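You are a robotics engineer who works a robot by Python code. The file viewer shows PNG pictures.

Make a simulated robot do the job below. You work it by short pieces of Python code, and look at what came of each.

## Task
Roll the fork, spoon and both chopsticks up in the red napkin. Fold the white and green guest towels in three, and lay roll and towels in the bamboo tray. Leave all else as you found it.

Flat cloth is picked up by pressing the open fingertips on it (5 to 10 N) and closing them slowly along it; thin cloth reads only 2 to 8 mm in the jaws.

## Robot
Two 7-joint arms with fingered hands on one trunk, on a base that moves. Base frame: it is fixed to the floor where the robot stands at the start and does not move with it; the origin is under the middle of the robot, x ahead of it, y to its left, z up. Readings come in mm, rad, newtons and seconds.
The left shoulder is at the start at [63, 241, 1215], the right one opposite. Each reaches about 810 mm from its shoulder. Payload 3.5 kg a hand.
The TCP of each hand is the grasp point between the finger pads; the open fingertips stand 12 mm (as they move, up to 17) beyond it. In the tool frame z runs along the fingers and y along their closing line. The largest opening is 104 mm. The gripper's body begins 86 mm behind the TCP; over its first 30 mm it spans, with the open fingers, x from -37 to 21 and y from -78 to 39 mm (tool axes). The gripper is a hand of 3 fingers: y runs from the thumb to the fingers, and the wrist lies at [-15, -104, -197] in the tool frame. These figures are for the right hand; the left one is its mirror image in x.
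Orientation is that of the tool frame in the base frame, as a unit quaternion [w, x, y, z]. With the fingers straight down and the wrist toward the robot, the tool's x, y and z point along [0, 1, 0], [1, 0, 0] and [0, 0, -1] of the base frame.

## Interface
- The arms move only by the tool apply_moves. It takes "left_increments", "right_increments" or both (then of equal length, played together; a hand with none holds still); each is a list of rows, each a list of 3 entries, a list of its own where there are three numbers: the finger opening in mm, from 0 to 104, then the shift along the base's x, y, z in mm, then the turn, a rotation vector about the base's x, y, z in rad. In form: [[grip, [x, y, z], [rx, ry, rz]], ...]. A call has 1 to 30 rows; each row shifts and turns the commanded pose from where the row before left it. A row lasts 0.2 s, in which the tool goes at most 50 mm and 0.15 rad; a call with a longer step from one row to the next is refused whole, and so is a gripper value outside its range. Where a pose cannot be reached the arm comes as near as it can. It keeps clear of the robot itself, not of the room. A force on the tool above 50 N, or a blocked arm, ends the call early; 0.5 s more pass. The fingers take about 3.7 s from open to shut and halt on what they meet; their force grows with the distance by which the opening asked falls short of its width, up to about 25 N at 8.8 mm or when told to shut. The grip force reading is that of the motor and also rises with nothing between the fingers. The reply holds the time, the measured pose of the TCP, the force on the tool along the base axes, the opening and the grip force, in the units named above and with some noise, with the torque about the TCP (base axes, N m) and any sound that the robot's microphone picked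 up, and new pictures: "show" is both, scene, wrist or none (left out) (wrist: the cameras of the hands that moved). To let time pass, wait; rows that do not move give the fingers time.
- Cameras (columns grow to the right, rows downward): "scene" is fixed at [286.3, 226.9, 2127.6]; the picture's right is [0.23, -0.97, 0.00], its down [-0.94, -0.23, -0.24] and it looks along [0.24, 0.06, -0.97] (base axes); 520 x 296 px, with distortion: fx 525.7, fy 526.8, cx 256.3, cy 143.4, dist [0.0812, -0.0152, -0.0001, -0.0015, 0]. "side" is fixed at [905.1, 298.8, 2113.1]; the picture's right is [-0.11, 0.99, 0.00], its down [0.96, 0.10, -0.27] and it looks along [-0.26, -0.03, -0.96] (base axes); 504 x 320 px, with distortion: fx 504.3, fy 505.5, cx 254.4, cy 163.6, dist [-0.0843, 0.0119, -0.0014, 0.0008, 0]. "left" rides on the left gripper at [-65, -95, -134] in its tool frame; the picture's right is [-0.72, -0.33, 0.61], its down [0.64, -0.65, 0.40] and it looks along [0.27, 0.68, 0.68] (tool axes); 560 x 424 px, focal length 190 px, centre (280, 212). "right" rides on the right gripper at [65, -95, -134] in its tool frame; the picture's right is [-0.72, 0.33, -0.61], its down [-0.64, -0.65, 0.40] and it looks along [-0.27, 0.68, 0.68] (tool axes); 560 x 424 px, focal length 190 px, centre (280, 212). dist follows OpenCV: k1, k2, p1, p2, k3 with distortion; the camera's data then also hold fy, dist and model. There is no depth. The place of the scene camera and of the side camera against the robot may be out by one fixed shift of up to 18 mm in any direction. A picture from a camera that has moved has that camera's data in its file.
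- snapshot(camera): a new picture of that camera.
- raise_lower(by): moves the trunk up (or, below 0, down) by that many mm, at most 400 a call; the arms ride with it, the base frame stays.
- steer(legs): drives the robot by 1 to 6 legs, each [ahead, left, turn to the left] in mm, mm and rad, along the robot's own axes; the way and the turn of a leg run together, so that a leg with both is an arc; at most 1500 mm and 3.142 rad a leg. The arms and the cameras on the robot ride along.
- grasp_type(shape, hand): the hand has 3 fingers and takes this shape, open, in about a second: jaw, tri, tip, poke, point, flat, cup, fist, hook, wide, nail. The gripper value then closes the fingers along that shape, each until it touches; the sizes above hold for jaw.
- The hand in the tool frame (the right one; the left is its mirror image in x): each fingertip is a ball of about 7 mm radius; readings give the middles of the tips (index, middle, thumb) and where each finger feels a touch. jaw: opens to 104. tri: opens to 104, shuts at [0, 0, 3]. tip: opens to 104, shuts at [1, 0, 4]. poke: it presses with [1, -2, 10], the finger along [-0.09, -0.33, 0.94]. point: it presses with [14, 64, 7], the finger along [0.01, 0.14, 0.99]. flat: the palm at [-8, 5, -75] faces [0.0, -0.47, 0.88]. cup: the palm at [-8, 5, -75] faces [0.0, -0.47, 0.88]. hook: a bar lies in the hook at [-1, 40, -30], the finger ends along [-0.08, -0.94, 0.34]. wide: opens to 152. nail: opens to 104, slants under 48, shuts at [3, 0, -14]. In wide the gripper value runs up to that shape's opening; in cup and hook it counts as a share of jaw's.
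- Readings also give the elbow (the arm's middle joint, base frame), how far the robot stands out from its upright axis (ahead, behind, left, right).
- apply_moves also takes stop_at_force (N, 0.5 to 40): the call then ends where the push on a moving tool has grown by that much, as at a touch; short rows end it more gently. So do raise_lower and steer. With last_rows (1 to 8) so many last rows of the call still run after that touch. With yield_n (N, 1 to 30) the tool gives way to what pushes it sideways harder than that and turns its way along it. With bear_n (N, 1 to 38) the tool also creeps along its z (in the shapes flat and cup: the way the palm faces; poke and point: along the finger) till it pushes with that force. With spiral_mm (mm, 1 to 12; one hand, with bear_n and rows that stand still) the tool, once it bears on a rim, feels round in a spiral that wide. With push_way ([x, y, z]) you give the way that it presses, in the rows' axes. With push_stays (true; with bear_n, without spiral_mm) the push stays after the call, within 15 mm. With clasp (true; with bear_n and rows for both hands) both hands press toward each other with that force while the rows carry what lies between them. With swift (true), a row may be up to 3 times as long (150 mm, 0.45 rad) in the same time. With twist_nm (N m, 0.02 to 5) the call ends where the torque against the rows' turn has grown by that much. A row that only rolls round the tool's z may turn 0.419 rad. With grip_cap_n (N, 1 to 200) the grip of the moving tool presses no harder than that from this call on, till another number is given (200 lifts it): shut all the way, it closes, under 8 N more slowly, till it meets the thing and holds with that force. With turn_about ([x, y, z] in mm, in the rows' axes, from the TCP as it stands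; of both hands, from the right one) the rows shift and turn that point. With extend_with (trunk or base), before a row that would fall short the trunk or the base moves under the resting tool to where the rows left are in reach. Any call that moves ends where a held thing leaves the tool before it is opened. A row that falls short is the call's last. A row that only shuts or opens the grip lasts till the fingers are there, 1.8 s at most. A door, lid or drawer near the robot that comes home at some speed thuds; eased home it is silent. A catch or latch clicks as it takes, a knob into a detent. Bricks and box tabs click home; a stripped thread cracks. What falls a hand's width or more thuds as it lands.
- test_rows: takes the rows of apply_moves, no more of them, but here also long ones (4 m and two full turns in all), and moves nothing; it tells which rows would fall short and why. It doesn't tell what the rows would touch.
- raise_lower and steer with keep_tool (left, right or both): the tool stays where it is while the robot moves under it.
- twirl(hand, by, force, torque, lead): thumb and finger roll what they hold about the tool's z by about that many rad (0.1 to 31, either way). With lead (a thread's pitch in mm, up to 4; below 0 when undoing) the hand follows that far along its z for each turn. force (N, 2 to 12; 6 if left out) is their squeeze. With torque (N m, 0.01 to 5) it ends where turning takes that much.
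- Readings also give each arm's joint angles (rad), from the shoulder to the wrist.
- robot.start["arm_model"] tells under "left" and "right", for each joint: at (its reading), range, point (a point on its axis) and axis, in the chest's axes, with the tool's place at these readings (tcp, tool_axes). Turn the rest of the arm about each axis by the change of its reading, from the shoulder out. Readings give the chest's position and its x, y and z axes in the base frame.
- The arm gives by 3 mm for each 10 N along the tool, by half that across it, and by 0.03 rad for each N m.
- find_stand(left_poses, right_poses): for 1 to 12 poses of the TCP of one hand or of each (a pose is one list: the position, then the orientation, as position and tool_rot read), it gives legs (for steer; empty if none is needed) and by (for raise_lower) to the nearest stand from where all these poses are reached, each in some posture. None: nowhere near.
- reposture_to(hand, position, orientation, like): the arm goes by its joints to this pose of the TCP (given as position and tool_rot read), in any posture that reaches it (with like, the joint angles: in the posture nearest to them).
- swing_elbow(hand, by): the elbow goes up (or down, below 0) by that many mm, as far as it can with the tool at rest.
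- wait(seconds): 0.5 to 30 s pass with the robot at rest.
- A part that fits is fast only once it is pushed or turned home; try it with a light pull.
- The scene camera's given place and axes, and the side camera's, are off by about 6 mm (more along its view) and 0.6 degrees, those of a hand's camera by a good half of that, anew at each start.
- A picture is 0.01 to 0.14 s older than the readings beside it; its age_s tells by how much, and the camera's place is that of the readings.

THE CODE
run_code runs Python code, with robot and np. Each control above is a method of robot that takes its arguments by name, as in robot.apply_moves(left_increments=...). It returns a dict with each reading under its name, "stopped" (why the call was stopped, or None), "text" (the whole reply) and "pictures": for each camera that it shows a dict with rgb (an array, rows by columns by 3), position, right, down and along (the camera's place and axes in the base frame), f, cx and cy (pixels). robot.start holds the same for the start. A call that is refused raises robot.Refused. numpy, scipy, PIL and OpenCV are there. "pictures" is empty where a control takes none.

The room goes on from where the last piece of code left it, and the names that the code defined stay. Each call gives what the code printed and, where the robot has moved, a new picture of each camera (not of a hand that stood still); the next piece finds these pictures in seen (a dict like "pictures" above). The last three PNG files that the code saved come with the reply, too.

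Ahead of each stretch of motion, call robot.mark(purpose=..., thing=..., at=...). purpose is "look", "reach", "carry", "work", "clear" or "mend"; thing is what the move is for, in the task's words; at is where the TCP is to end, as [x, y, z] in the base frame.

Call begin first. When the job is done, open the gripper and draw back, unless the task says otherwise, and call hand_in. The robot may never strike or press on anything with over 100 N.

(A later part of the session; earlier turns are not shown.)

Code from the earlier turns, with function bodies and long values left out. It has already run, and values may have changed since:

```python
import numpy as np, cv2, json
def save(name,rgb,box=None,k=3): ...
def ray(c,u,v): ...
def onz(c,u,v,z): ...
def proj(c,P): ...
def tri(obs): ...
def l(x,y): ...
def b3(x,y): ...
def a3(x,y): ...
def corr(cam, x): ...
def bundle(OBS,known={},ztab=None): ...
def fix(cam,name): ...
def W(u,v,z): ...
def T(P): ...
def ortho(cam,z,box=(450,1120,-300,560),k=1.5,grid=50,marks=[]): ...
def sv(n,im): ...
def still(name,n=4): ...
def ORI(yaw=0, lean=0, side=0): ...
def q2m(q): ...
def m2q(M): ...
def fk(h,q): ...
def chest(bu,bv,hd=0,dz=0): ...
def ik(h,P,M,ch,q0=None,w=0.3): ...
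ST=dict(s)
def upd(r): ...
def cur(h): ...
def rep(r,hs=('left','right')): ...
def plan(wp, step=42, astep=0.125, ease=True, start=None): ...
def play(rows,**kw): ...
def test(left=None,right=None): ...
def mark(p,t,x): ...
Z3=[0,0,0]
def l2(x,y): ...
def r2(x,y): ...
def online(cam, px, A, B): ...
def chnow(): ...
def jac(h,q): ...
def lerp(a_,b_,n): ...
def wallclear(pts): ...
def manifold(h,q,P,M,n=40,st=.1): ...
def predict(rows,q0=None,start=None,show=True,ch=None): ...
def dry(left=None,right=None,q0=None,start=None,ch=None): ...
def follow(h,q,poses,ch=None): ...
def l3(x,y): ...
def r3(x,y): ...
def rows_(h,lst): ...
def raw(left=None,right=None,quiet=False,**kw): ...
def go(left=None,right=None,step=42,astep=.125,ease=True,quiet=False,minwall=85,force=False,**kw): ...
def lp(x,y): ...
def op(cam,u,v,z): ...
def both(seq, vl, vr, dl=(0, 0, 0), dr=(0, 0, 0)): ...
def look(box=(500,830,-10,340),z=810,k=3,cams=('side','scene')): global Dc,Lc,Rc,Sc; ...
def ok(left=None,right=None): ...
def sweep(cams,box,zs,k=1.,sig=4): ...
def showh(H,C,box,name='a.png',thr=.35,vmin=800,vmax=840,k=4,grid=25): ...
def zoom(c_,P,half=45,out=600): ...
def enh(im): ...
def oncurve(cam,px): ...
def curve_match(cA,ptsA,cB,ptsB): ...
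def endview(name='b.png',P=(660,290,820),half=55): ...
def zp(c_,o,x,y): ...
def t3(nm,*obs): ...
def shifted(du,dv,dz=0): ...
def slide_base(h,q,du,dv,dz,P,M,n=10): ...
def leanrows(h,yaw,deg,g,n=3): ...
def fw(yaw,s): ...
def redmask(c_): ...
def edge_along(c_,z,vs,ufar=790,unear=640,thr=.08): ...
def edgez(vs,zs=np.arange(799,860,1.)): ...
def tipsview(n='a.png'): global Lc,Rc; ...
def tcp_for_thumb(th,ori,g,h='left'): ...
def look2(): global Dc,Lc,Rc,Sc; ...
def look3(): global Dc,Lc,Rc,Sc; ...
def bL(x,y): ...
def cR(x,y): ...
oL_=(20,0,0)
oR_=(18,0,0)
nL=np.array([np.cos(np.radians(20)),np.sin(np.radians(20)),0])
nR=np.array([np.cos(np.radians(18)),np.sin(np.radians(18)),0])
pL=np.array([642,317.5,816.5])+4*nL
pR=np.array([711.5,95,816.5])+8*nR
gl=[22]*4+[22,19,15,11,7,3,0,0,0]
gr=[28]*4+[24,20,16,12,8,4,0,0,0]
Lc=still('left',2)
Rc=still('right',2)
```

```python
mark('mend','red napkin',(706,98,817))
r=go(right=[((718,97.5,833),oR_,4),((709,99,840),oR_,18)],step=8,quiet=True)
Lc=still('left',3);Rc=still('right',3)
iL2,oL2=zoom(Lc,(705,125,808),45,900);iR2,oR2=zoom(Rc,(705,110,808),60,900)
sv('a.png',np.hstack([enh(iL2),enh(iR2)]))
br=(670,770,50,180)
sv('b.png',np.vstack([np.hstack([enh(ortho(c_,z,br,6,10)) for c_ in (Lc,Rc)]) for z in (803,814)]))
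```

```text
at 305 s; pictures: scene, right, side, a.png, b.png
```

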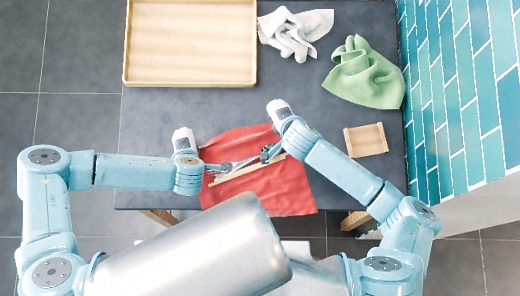

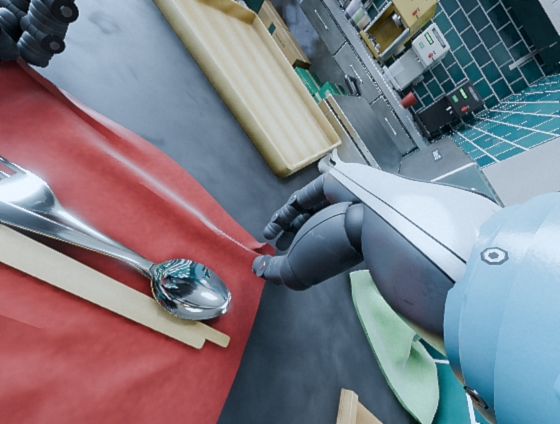

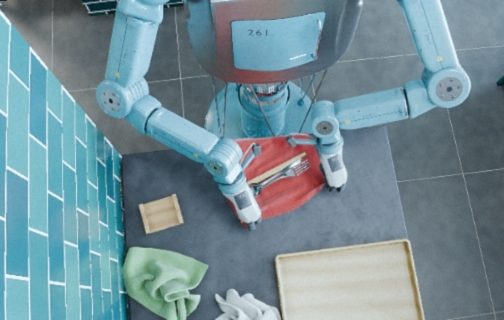

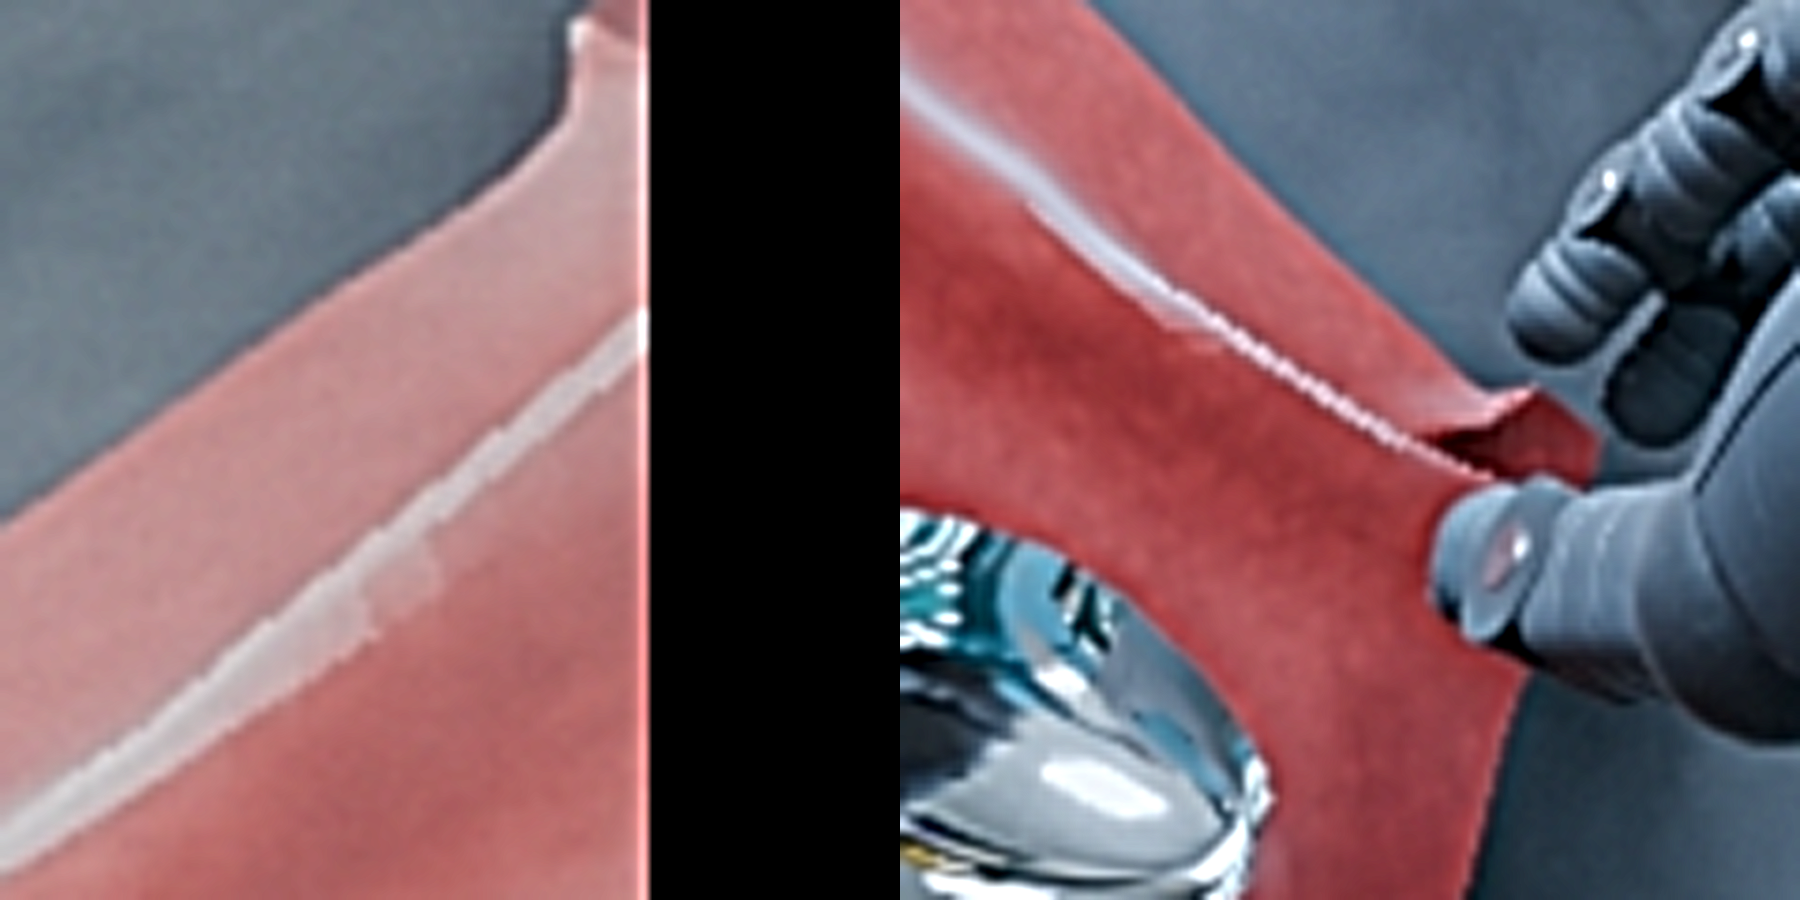

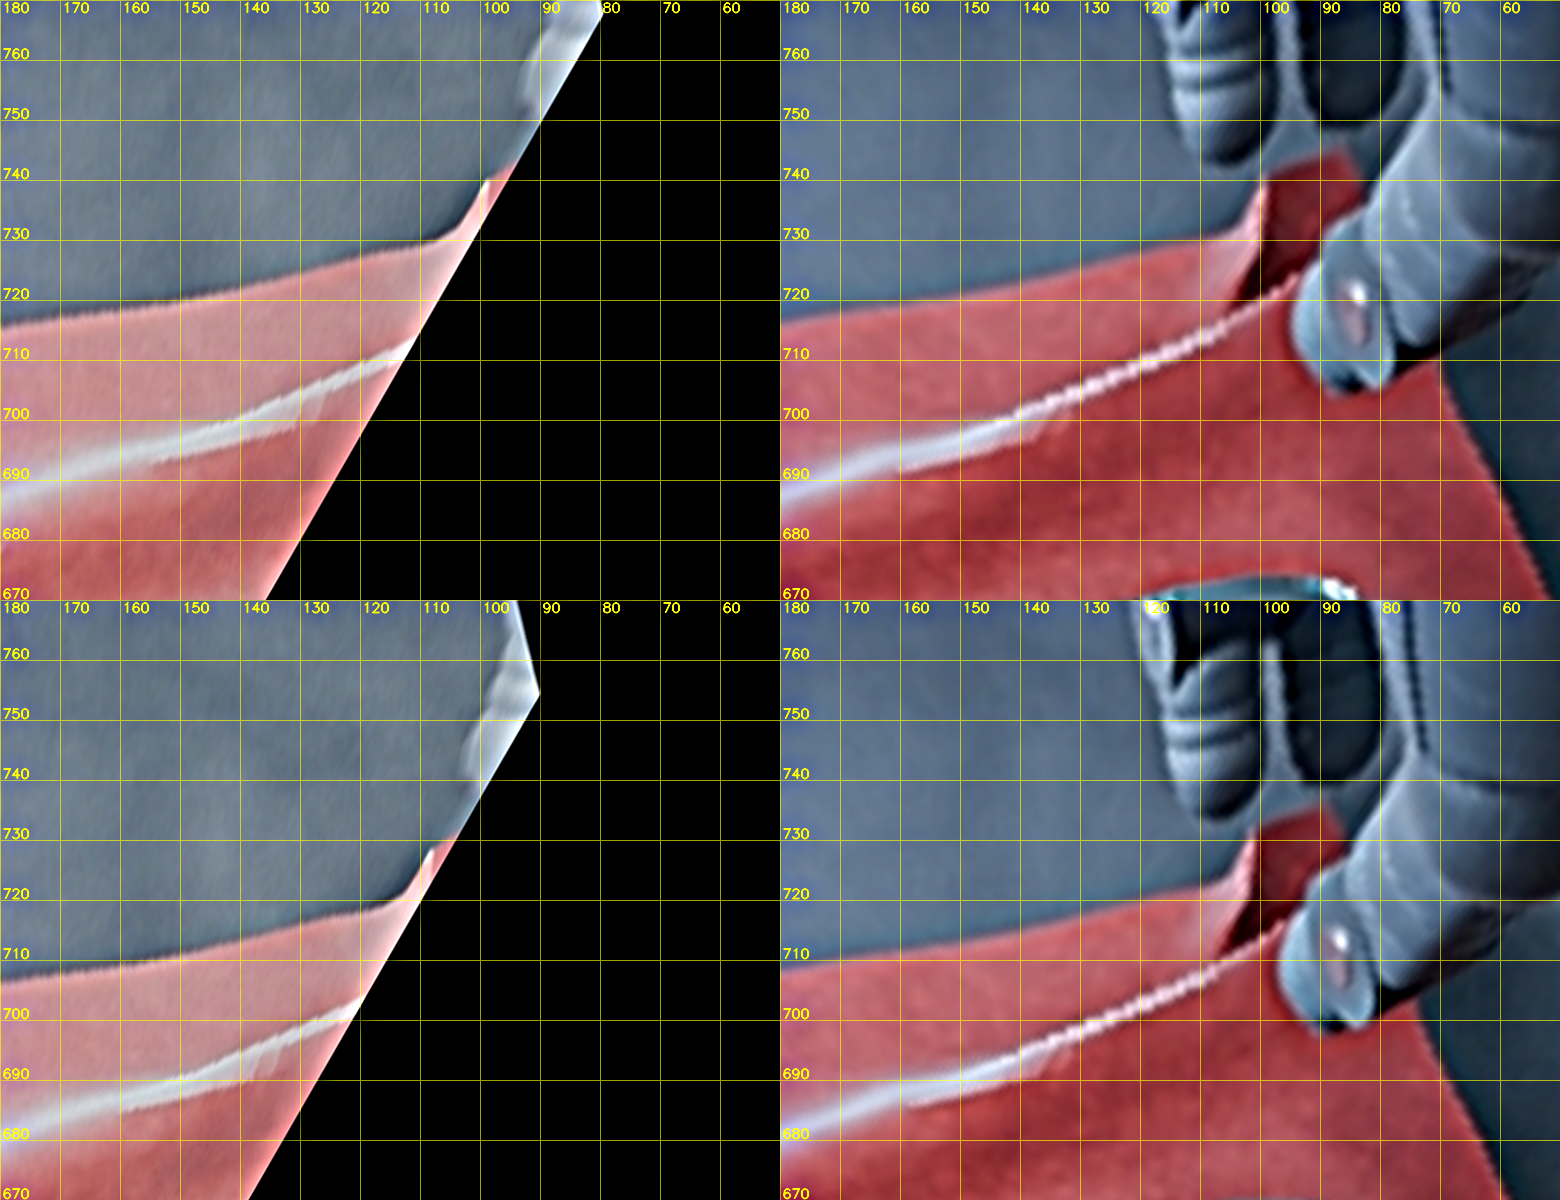

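```python
oR_=(18,-3,0)
p1=tcp_for_thumb((692,91.5,812.5),oR_,38);print(p1)
r=go(right=[(p1+np.array([0,0,14]),oR_,38),(p1,oR_,38)],step=6,stop_at_force=5,quiet=True)
gr=[38]*4+[34,30,26,22,18,15]
r=raw(right=[(g,Z3) for g in gr],bear_n=6,grip_cap_n=12)
Lc=still('left',2);Rc=still('right',2)
sv('a.png',np.hstack([enh(zoom(Lc,(705,125,808),45,900)[0]),enh(zoom(Rc,T(ST['right_position']),55,900)[0])]))
```

```text
[717.49  99.78 816.91]
t 313.8 stopped None
  right [718.8 100.1 810.9] ypr [18.  -3.2  0.4] F [ 0.2 -0.3  7.5] gap 11.8 gf 1.5 elb [ 426. -154. 1042.] tips [[6.6, 9.6, 2.5], [-11.5, 11.7, 2.3], [1.8, -5.9, 1.7]]
  | left_mean force: [-0.01, 0.26, -0.56]
  | right_mean force: [-0.35, -0.26, 4.92]
  | right_touch: [-, [-6.6, 9.7, 10.8], [4.3, -8.5, 9.8]]
  | right joints allow a turn about the tool's z of: [1.396, -2.269]
  | stops so far: 1
at 314 s; pictures: scene, right, side, a.png
```

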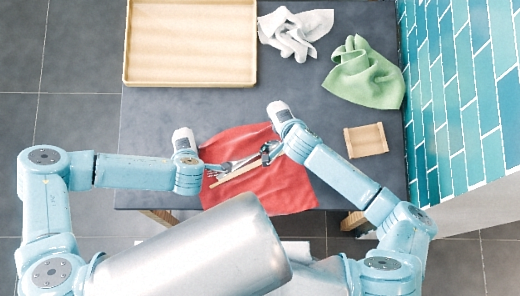

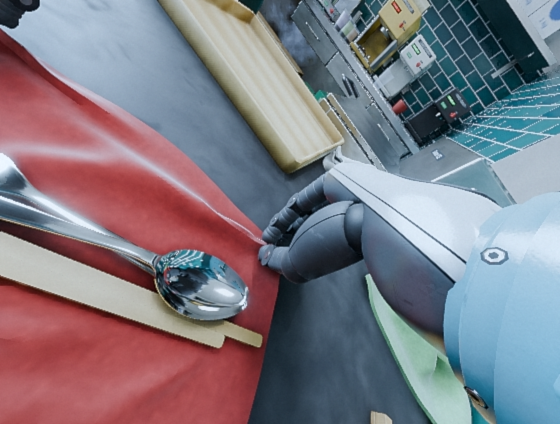

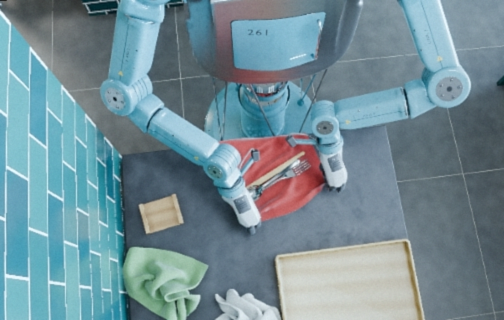

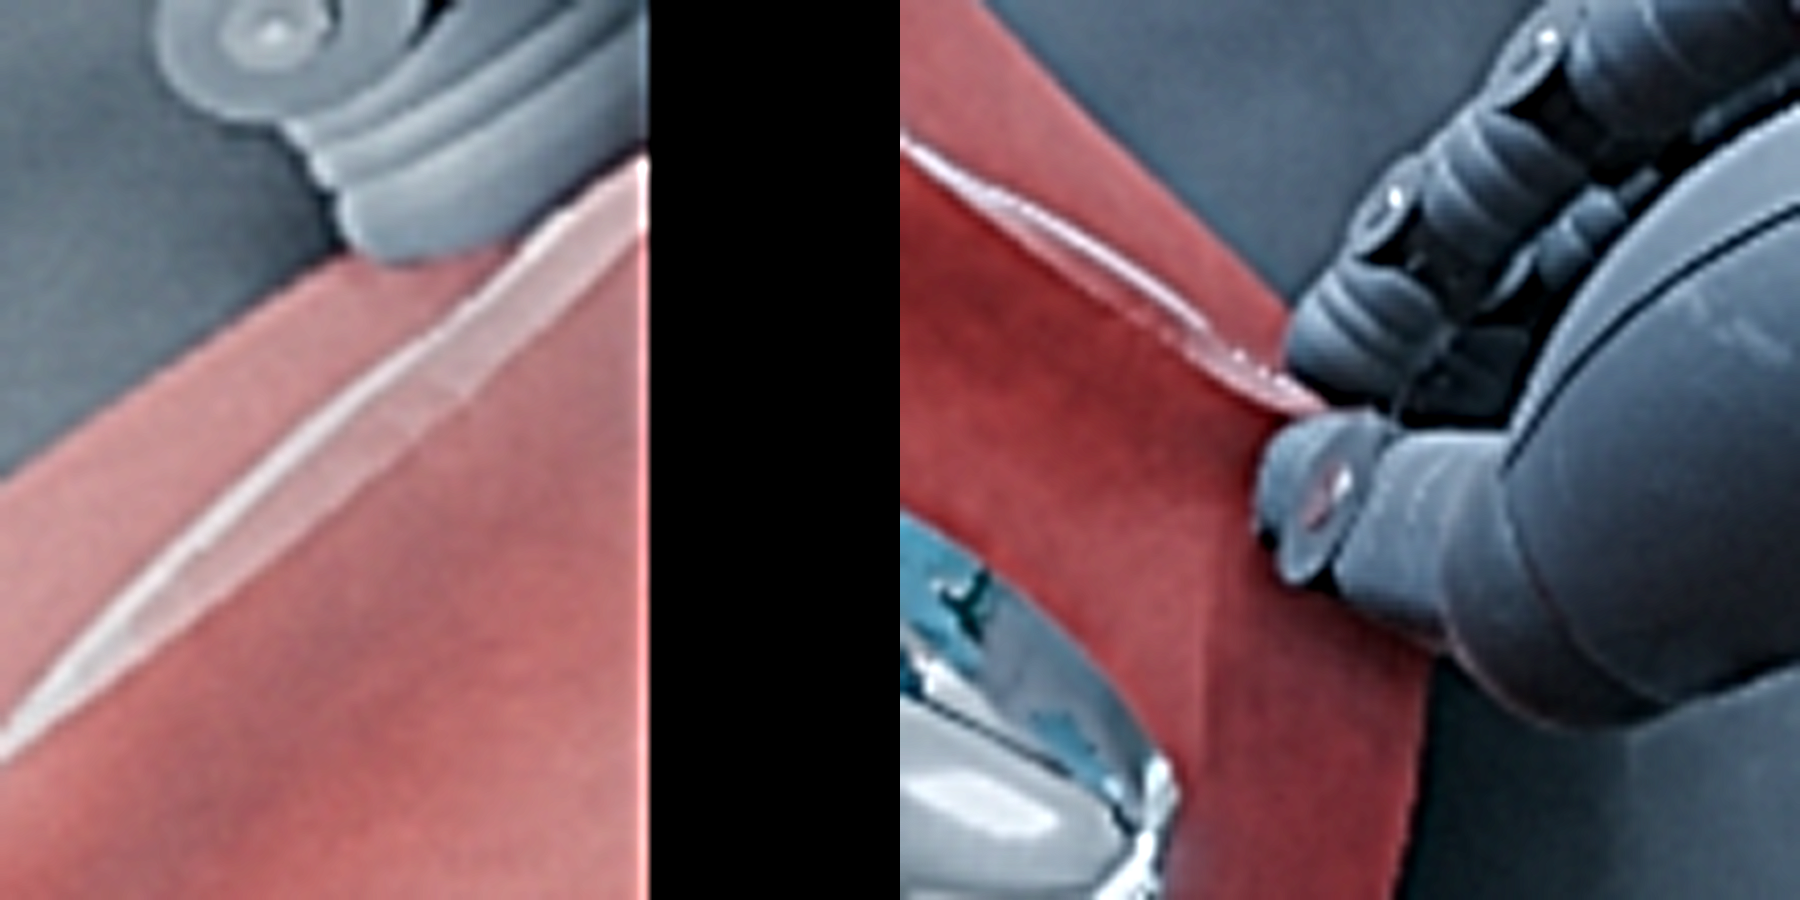

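```python
r=raw(right=[(9,(0,0,0.8)),(5,(0,0,0.8)),(0,(0,0,0.8)),(0,Z3),(0,Z3),(0,(0,0,4)),(0,(0,0,5)),(0,(0,0,5))],grip_cap_n=12)
Lc=still('left',1);Rc=still('right',1)
sv('a.png',np.hstack([enh(zoom(Lc,(705,125,808),45,900)[0]),enh(zoom(Rc,T(ST['right_position']),65,900)[0])]))
```

```text
t 319.1 stopped None
  right [717.5  99.8 823.7] ypr [18.  -3.3  0.3] F [-0.4  0.4  0.1] gap 4.2 gf 12.4 elb [ 426. -158. 1044.] tips [[6.3, 5.8, 2.7], [-10.9, 7.3, 2.6], [-1.0, -1.5, 0.0]]
  | right joints allow a turn about the tool's z of: [1.396, -2.443]
  | stops so far: 1
at 319 s; pictures: scene, right, side, a.png
```

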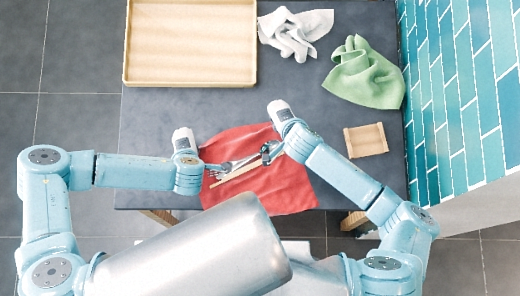

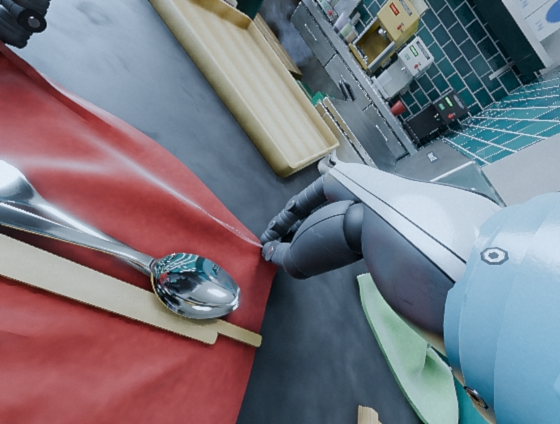

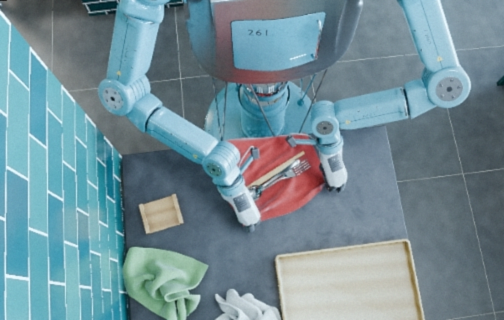

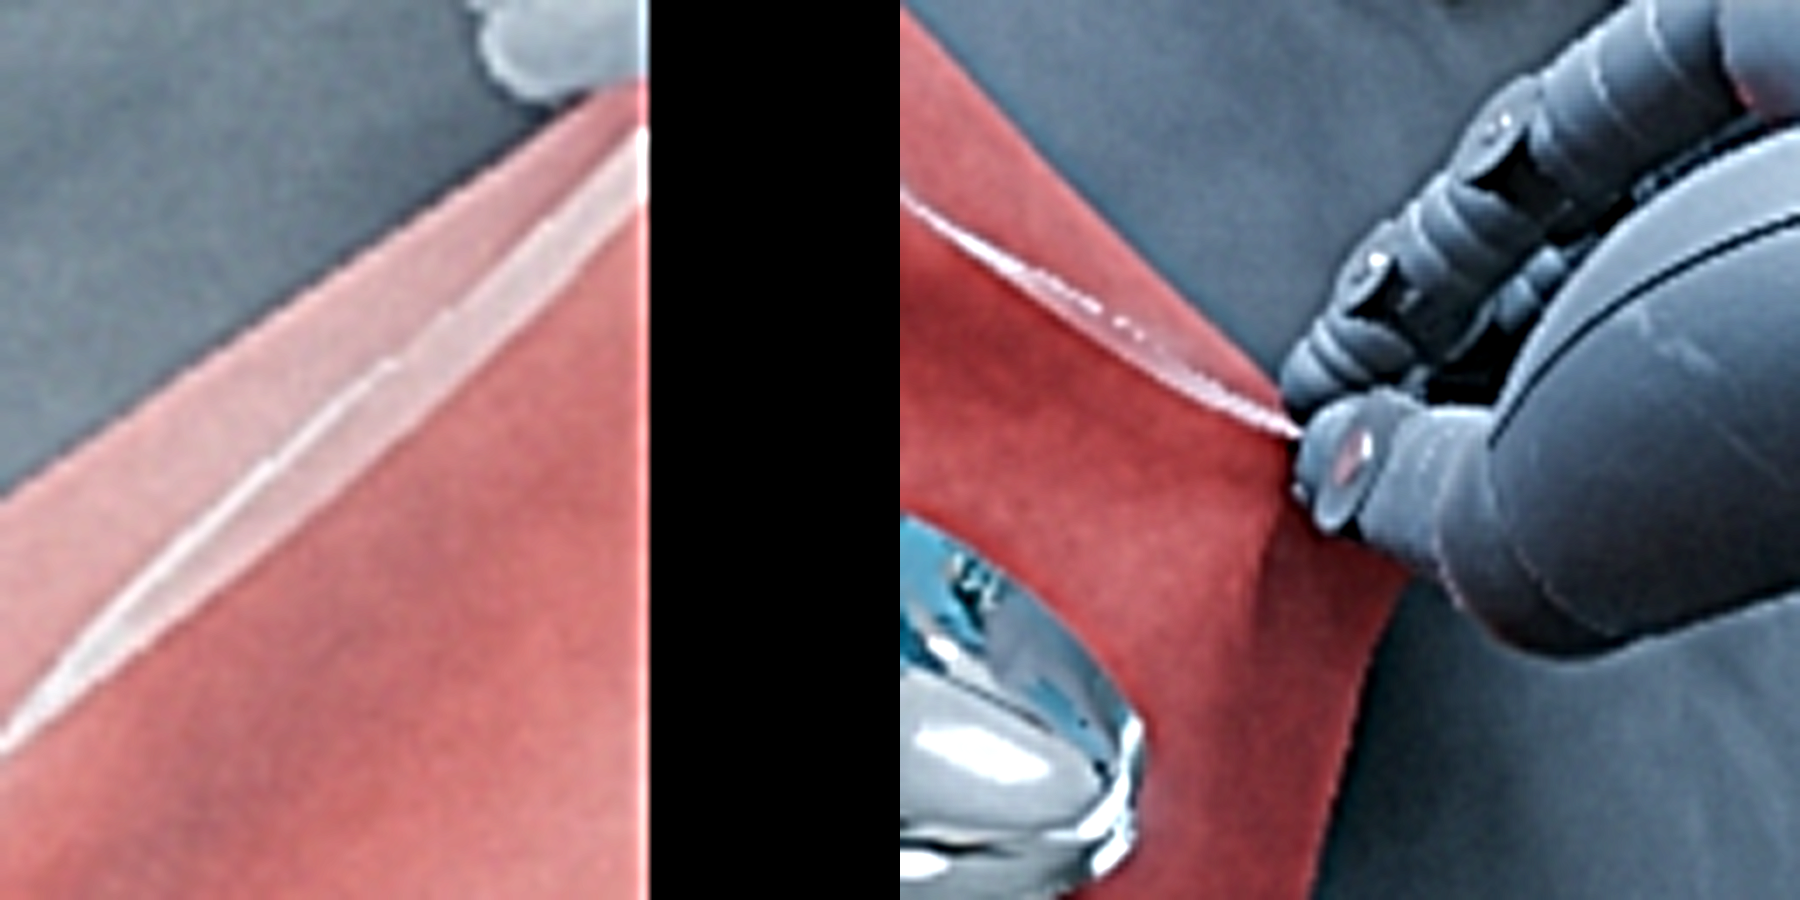

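```python
mark('work','red napkin',(760,325,822))
L=[((700,325,822),(11,0,0),0),((760,326,822),(0,0,0),0)]
R=[((738,98,823),(10,-1,0),0),((760,96,823),(0,0,0),0)]
r=go(left=L,right=R,step=13)
Lc=still('left',1);Rc=still('right',1);Dc=still('side',2);Sc=still('scene',2)
sv('a.png',np.hstack([enh(ortho(c_,805,(480,820,20,390),2.4,25)) for c_ in (Dc,Sc)]))
save('b.png',Lc['rgb'],(150,0,560,424),3);save('c.png',Rc['rgb'],(0,0,410,424),3)
```

```text
pred left wall 539 err 0.3 minelbz 1121 minwrz 1018 lim j5 0.50 elb [ 550.  560. 1158.] q [ 1.14  0.5  -1.83  1.55  0.35 -1.    1.61]
  pred right wall 103 err 0.1 minelbz 1039 minwrz 1015 lim j1 0.71 elb [ 451. -109. 1039.] q [ 0.51  0.31 -0.88  1.52  0.04 -1.16  0.9 ]
t 322.5 stopped None
  left [759.9 325.5 822. ] ypr [ 0.1 -0.   0.2] F [-0.2  0.9 -0.3] gap 1.5 gf 14.0 elb [ 549.  560. 1155.] tips [[-6.2, 7.9, 4.1], [11.5, 6.1, 1.6], [0.8, -3.5, 1.7]]
  right [760.3  96.2 823.1] ypr [-0.2  0.  -0.2] F [-0.8  0.4  0.4] gap 4.6 gf 12.5 elb [ 450. -107. 1038.] tips [[5.4, 6.1, 3.2], [-10.9, 6.8, 2.6], [-1.0, -1.5, 0.0]]
  | left joints allow a turn about the tool's z of: [1.047, -1.745]
  | right joints allow a turn about the tool's z of: [1.571, -1.92]
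  | stops so far: 1
at 323 s; pictures: scene, right, left, side, a.png, b.png, c.png
```

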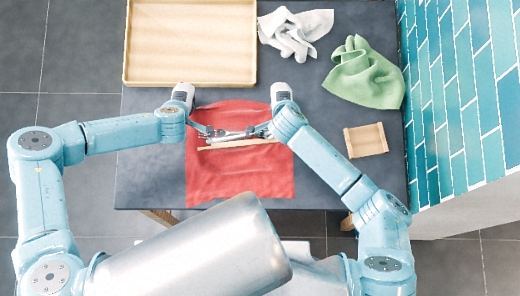

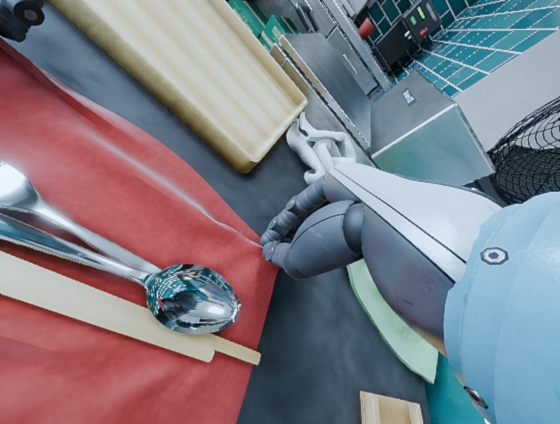

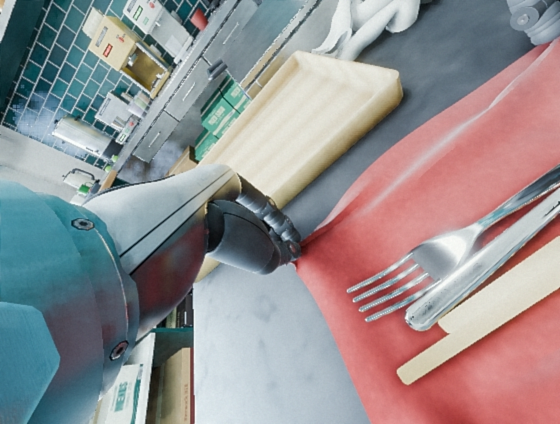

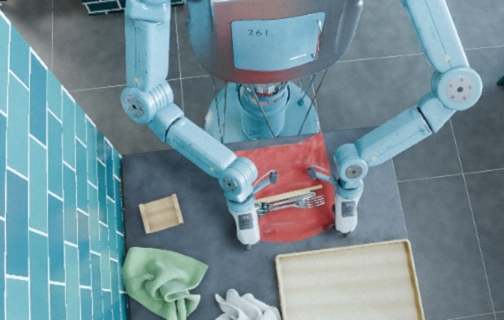

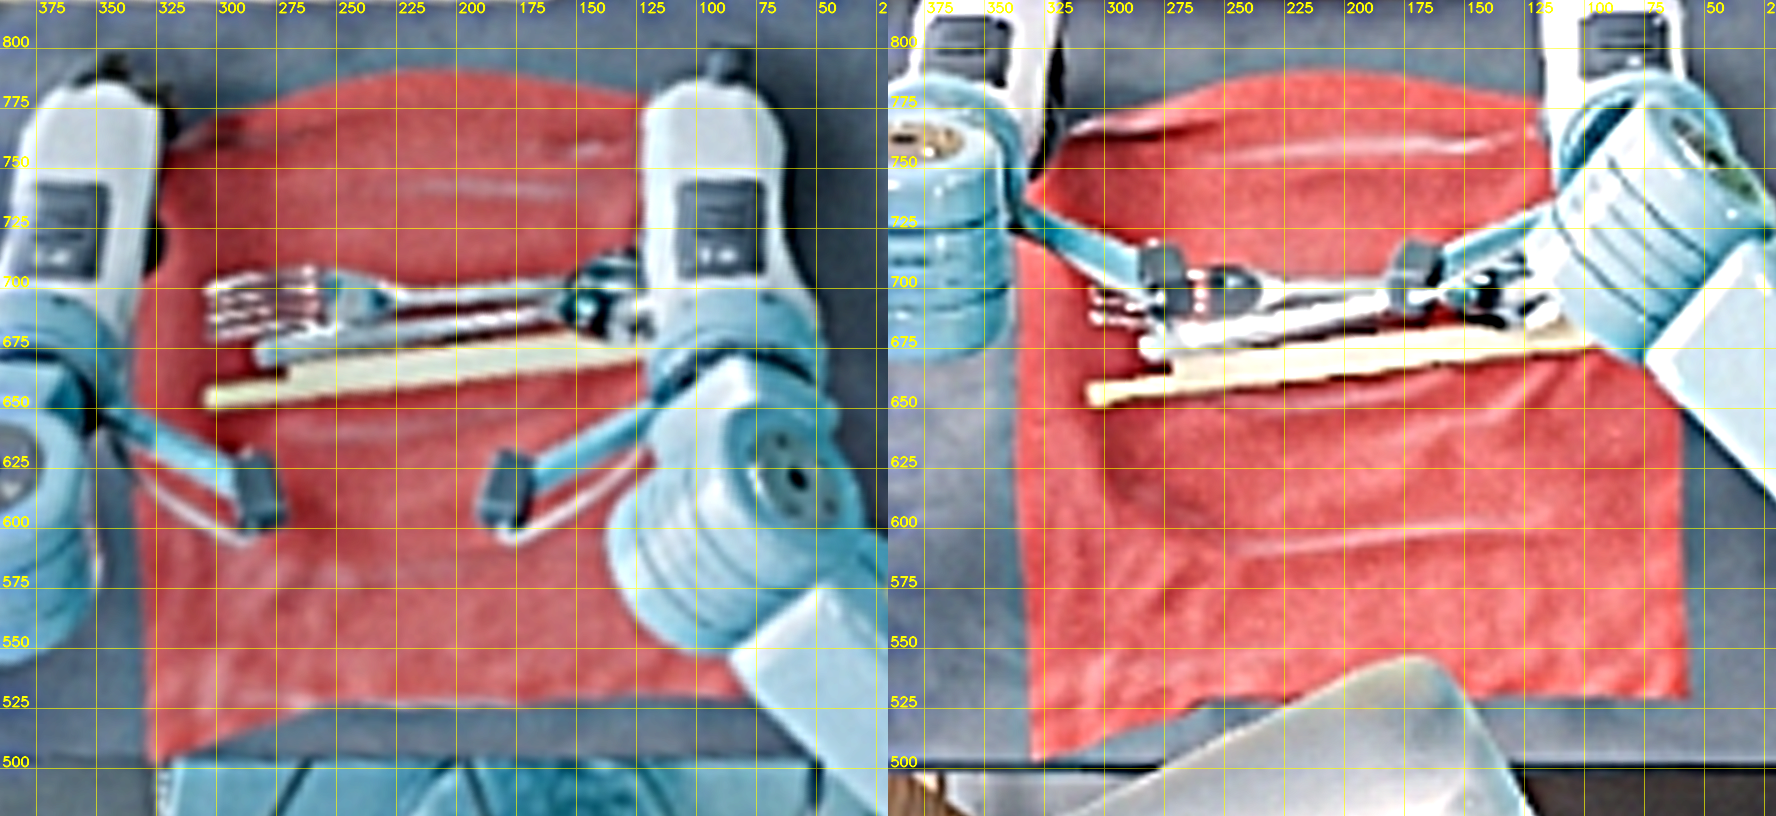

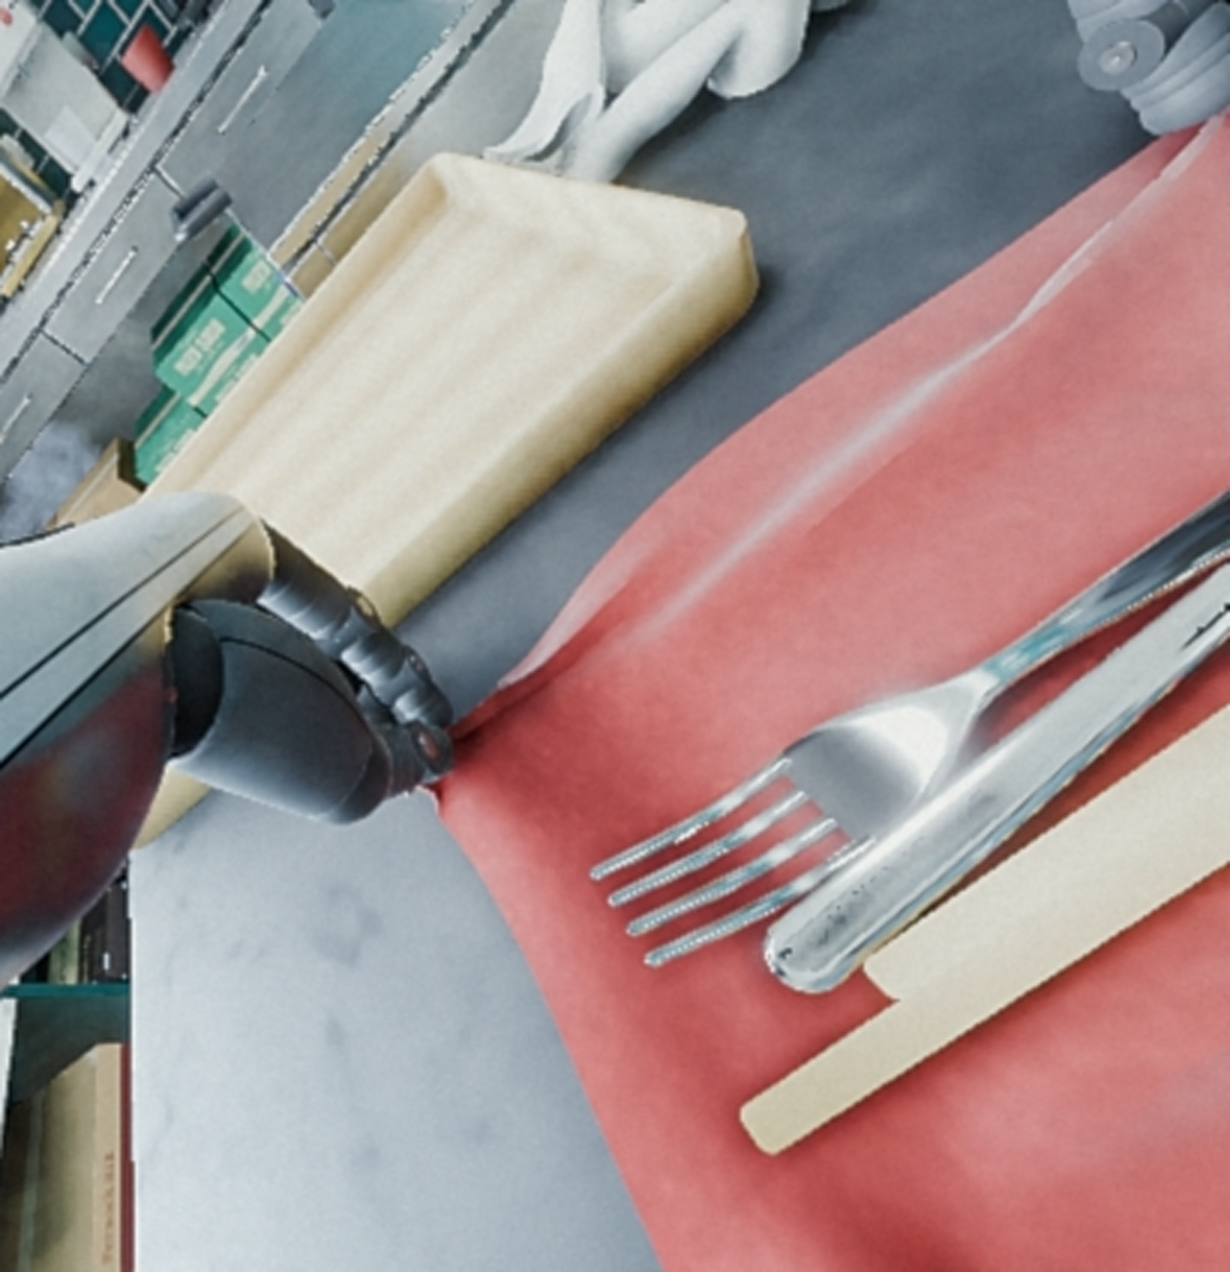

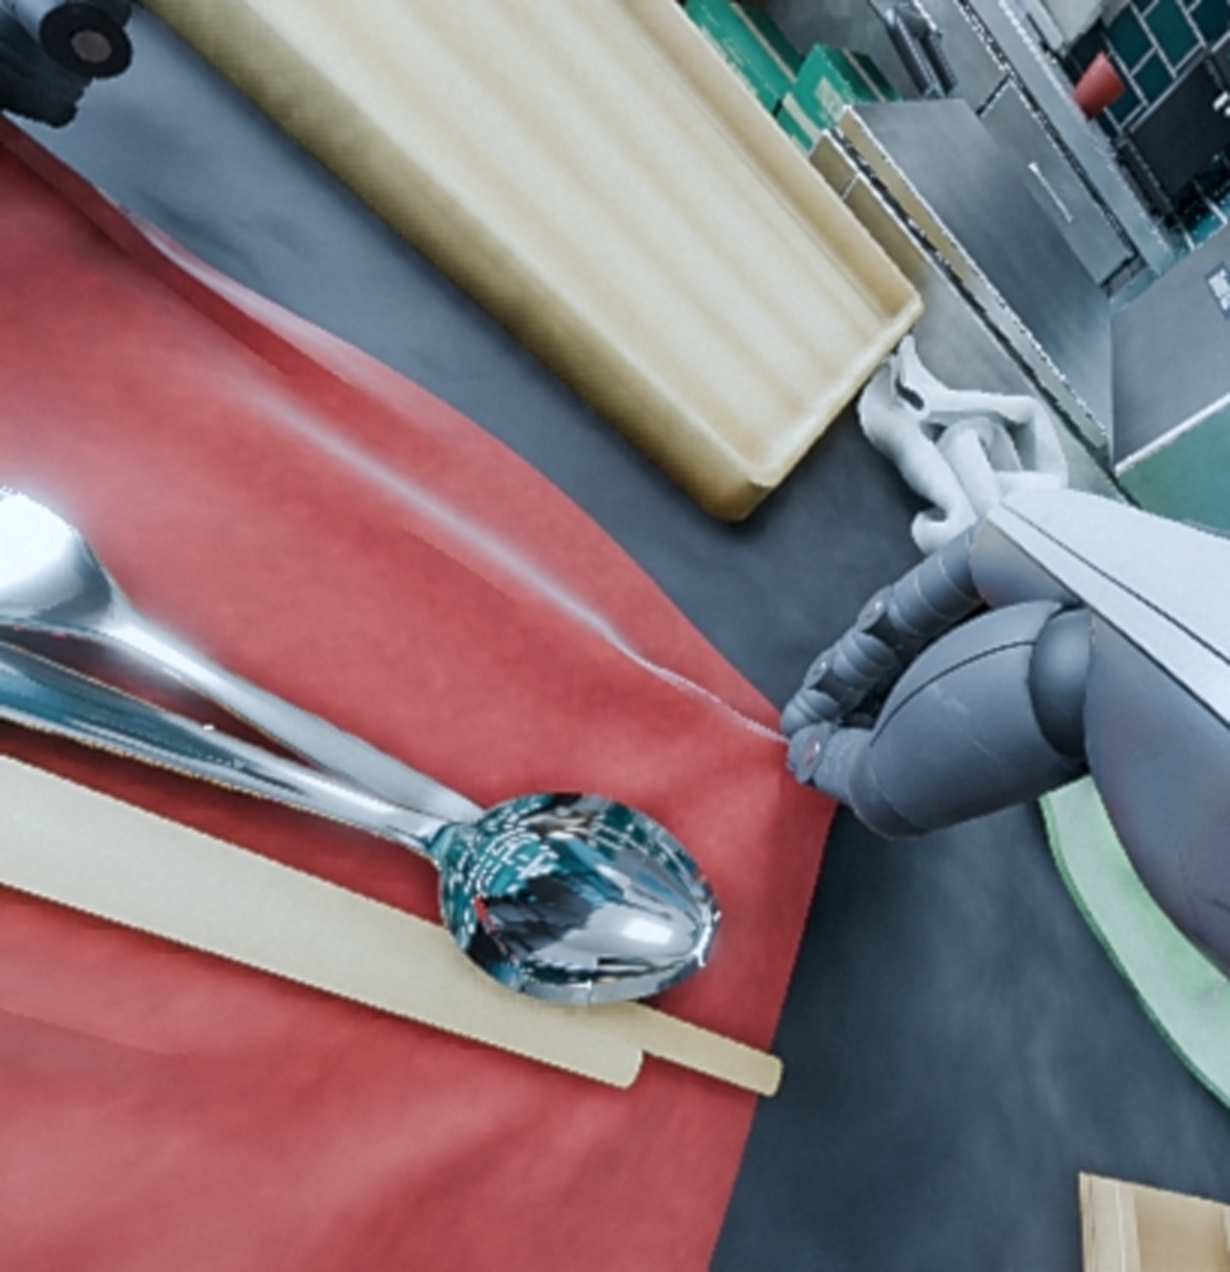

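```python
mark('work','red napkin',(700,325,858))
L=[((750,326,843),(0,-2,0),0),((728,326,857),(0,-6,0),0),((700,326,857),(0,-12,0),0)]
R=[((751,94,843),(0,-2,0),0),((731,93,857),(0,-6,0),0),((705,92,859),(0,-12,0),0)]
r=go(left=L,right=R,step=10)
Lc=still('left',1);Rc=still('right',1);Dc=still('side',2);Sc=still('scene',2)
sv('a.png',np.hstack([enh(ortho(c_,830,(560,820,20,390),2.4,25)) for c_ in (Dc,Sc)]))
save('b.png',Lc['rgb'],(150,0,560,424),3);save('c.png',Rc['rgb'],(0,0,410,424),3)
```

```text
pred left wall 578 err 0.3 minelbz 1145 minwrz 1024 lim j3 0.59 elb [ 522.  593. 1145.] q [ 1.05  0.62 -1.86  1.93 -0.04 -1.3   1.82]
  pred right wall 125 err 0.2 minelbz 1025 minwrz 1025 lim j3 0.62 elb [ 391. -145. 1025.] q [ 0.3   0.43 -0.91  1.89 -0.27 -1.2   1.06]
t 325.8 stopped None
  left [700.  326.2 857.3] ypr [ -0.1 -11.9  -0.2] F [-0.1 -0.2  0.2] gap 1.5 gf 14.4 elb [ 524.  593. 1147.] tips [[-6.2, 7.9, 4.1], [11.5, 6.1, 1.6], [0.8, -3.5, 1.7]]
  right [705.3  91.9 858.6] ypr [  0.1 -11.7   0.4] F [ 0.  -0.4  0.2] gap 4.6 gf 11.5 elb [ 392. -146. 1026.] tips [[5.4, 6.1, 3.2], [-10.9, 6.8, 2.6], [-1.0, -1.5, 0.0]]
  | left joints allow a turn about the tool's z of: [6.109, -1.745]
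  | right joints allow a turn about the tool's z of: [1.047, -4.538]
  | stops so far: 1
at 326 s; pictures: scene, right, left, side, a.png, b.png, c.png
```

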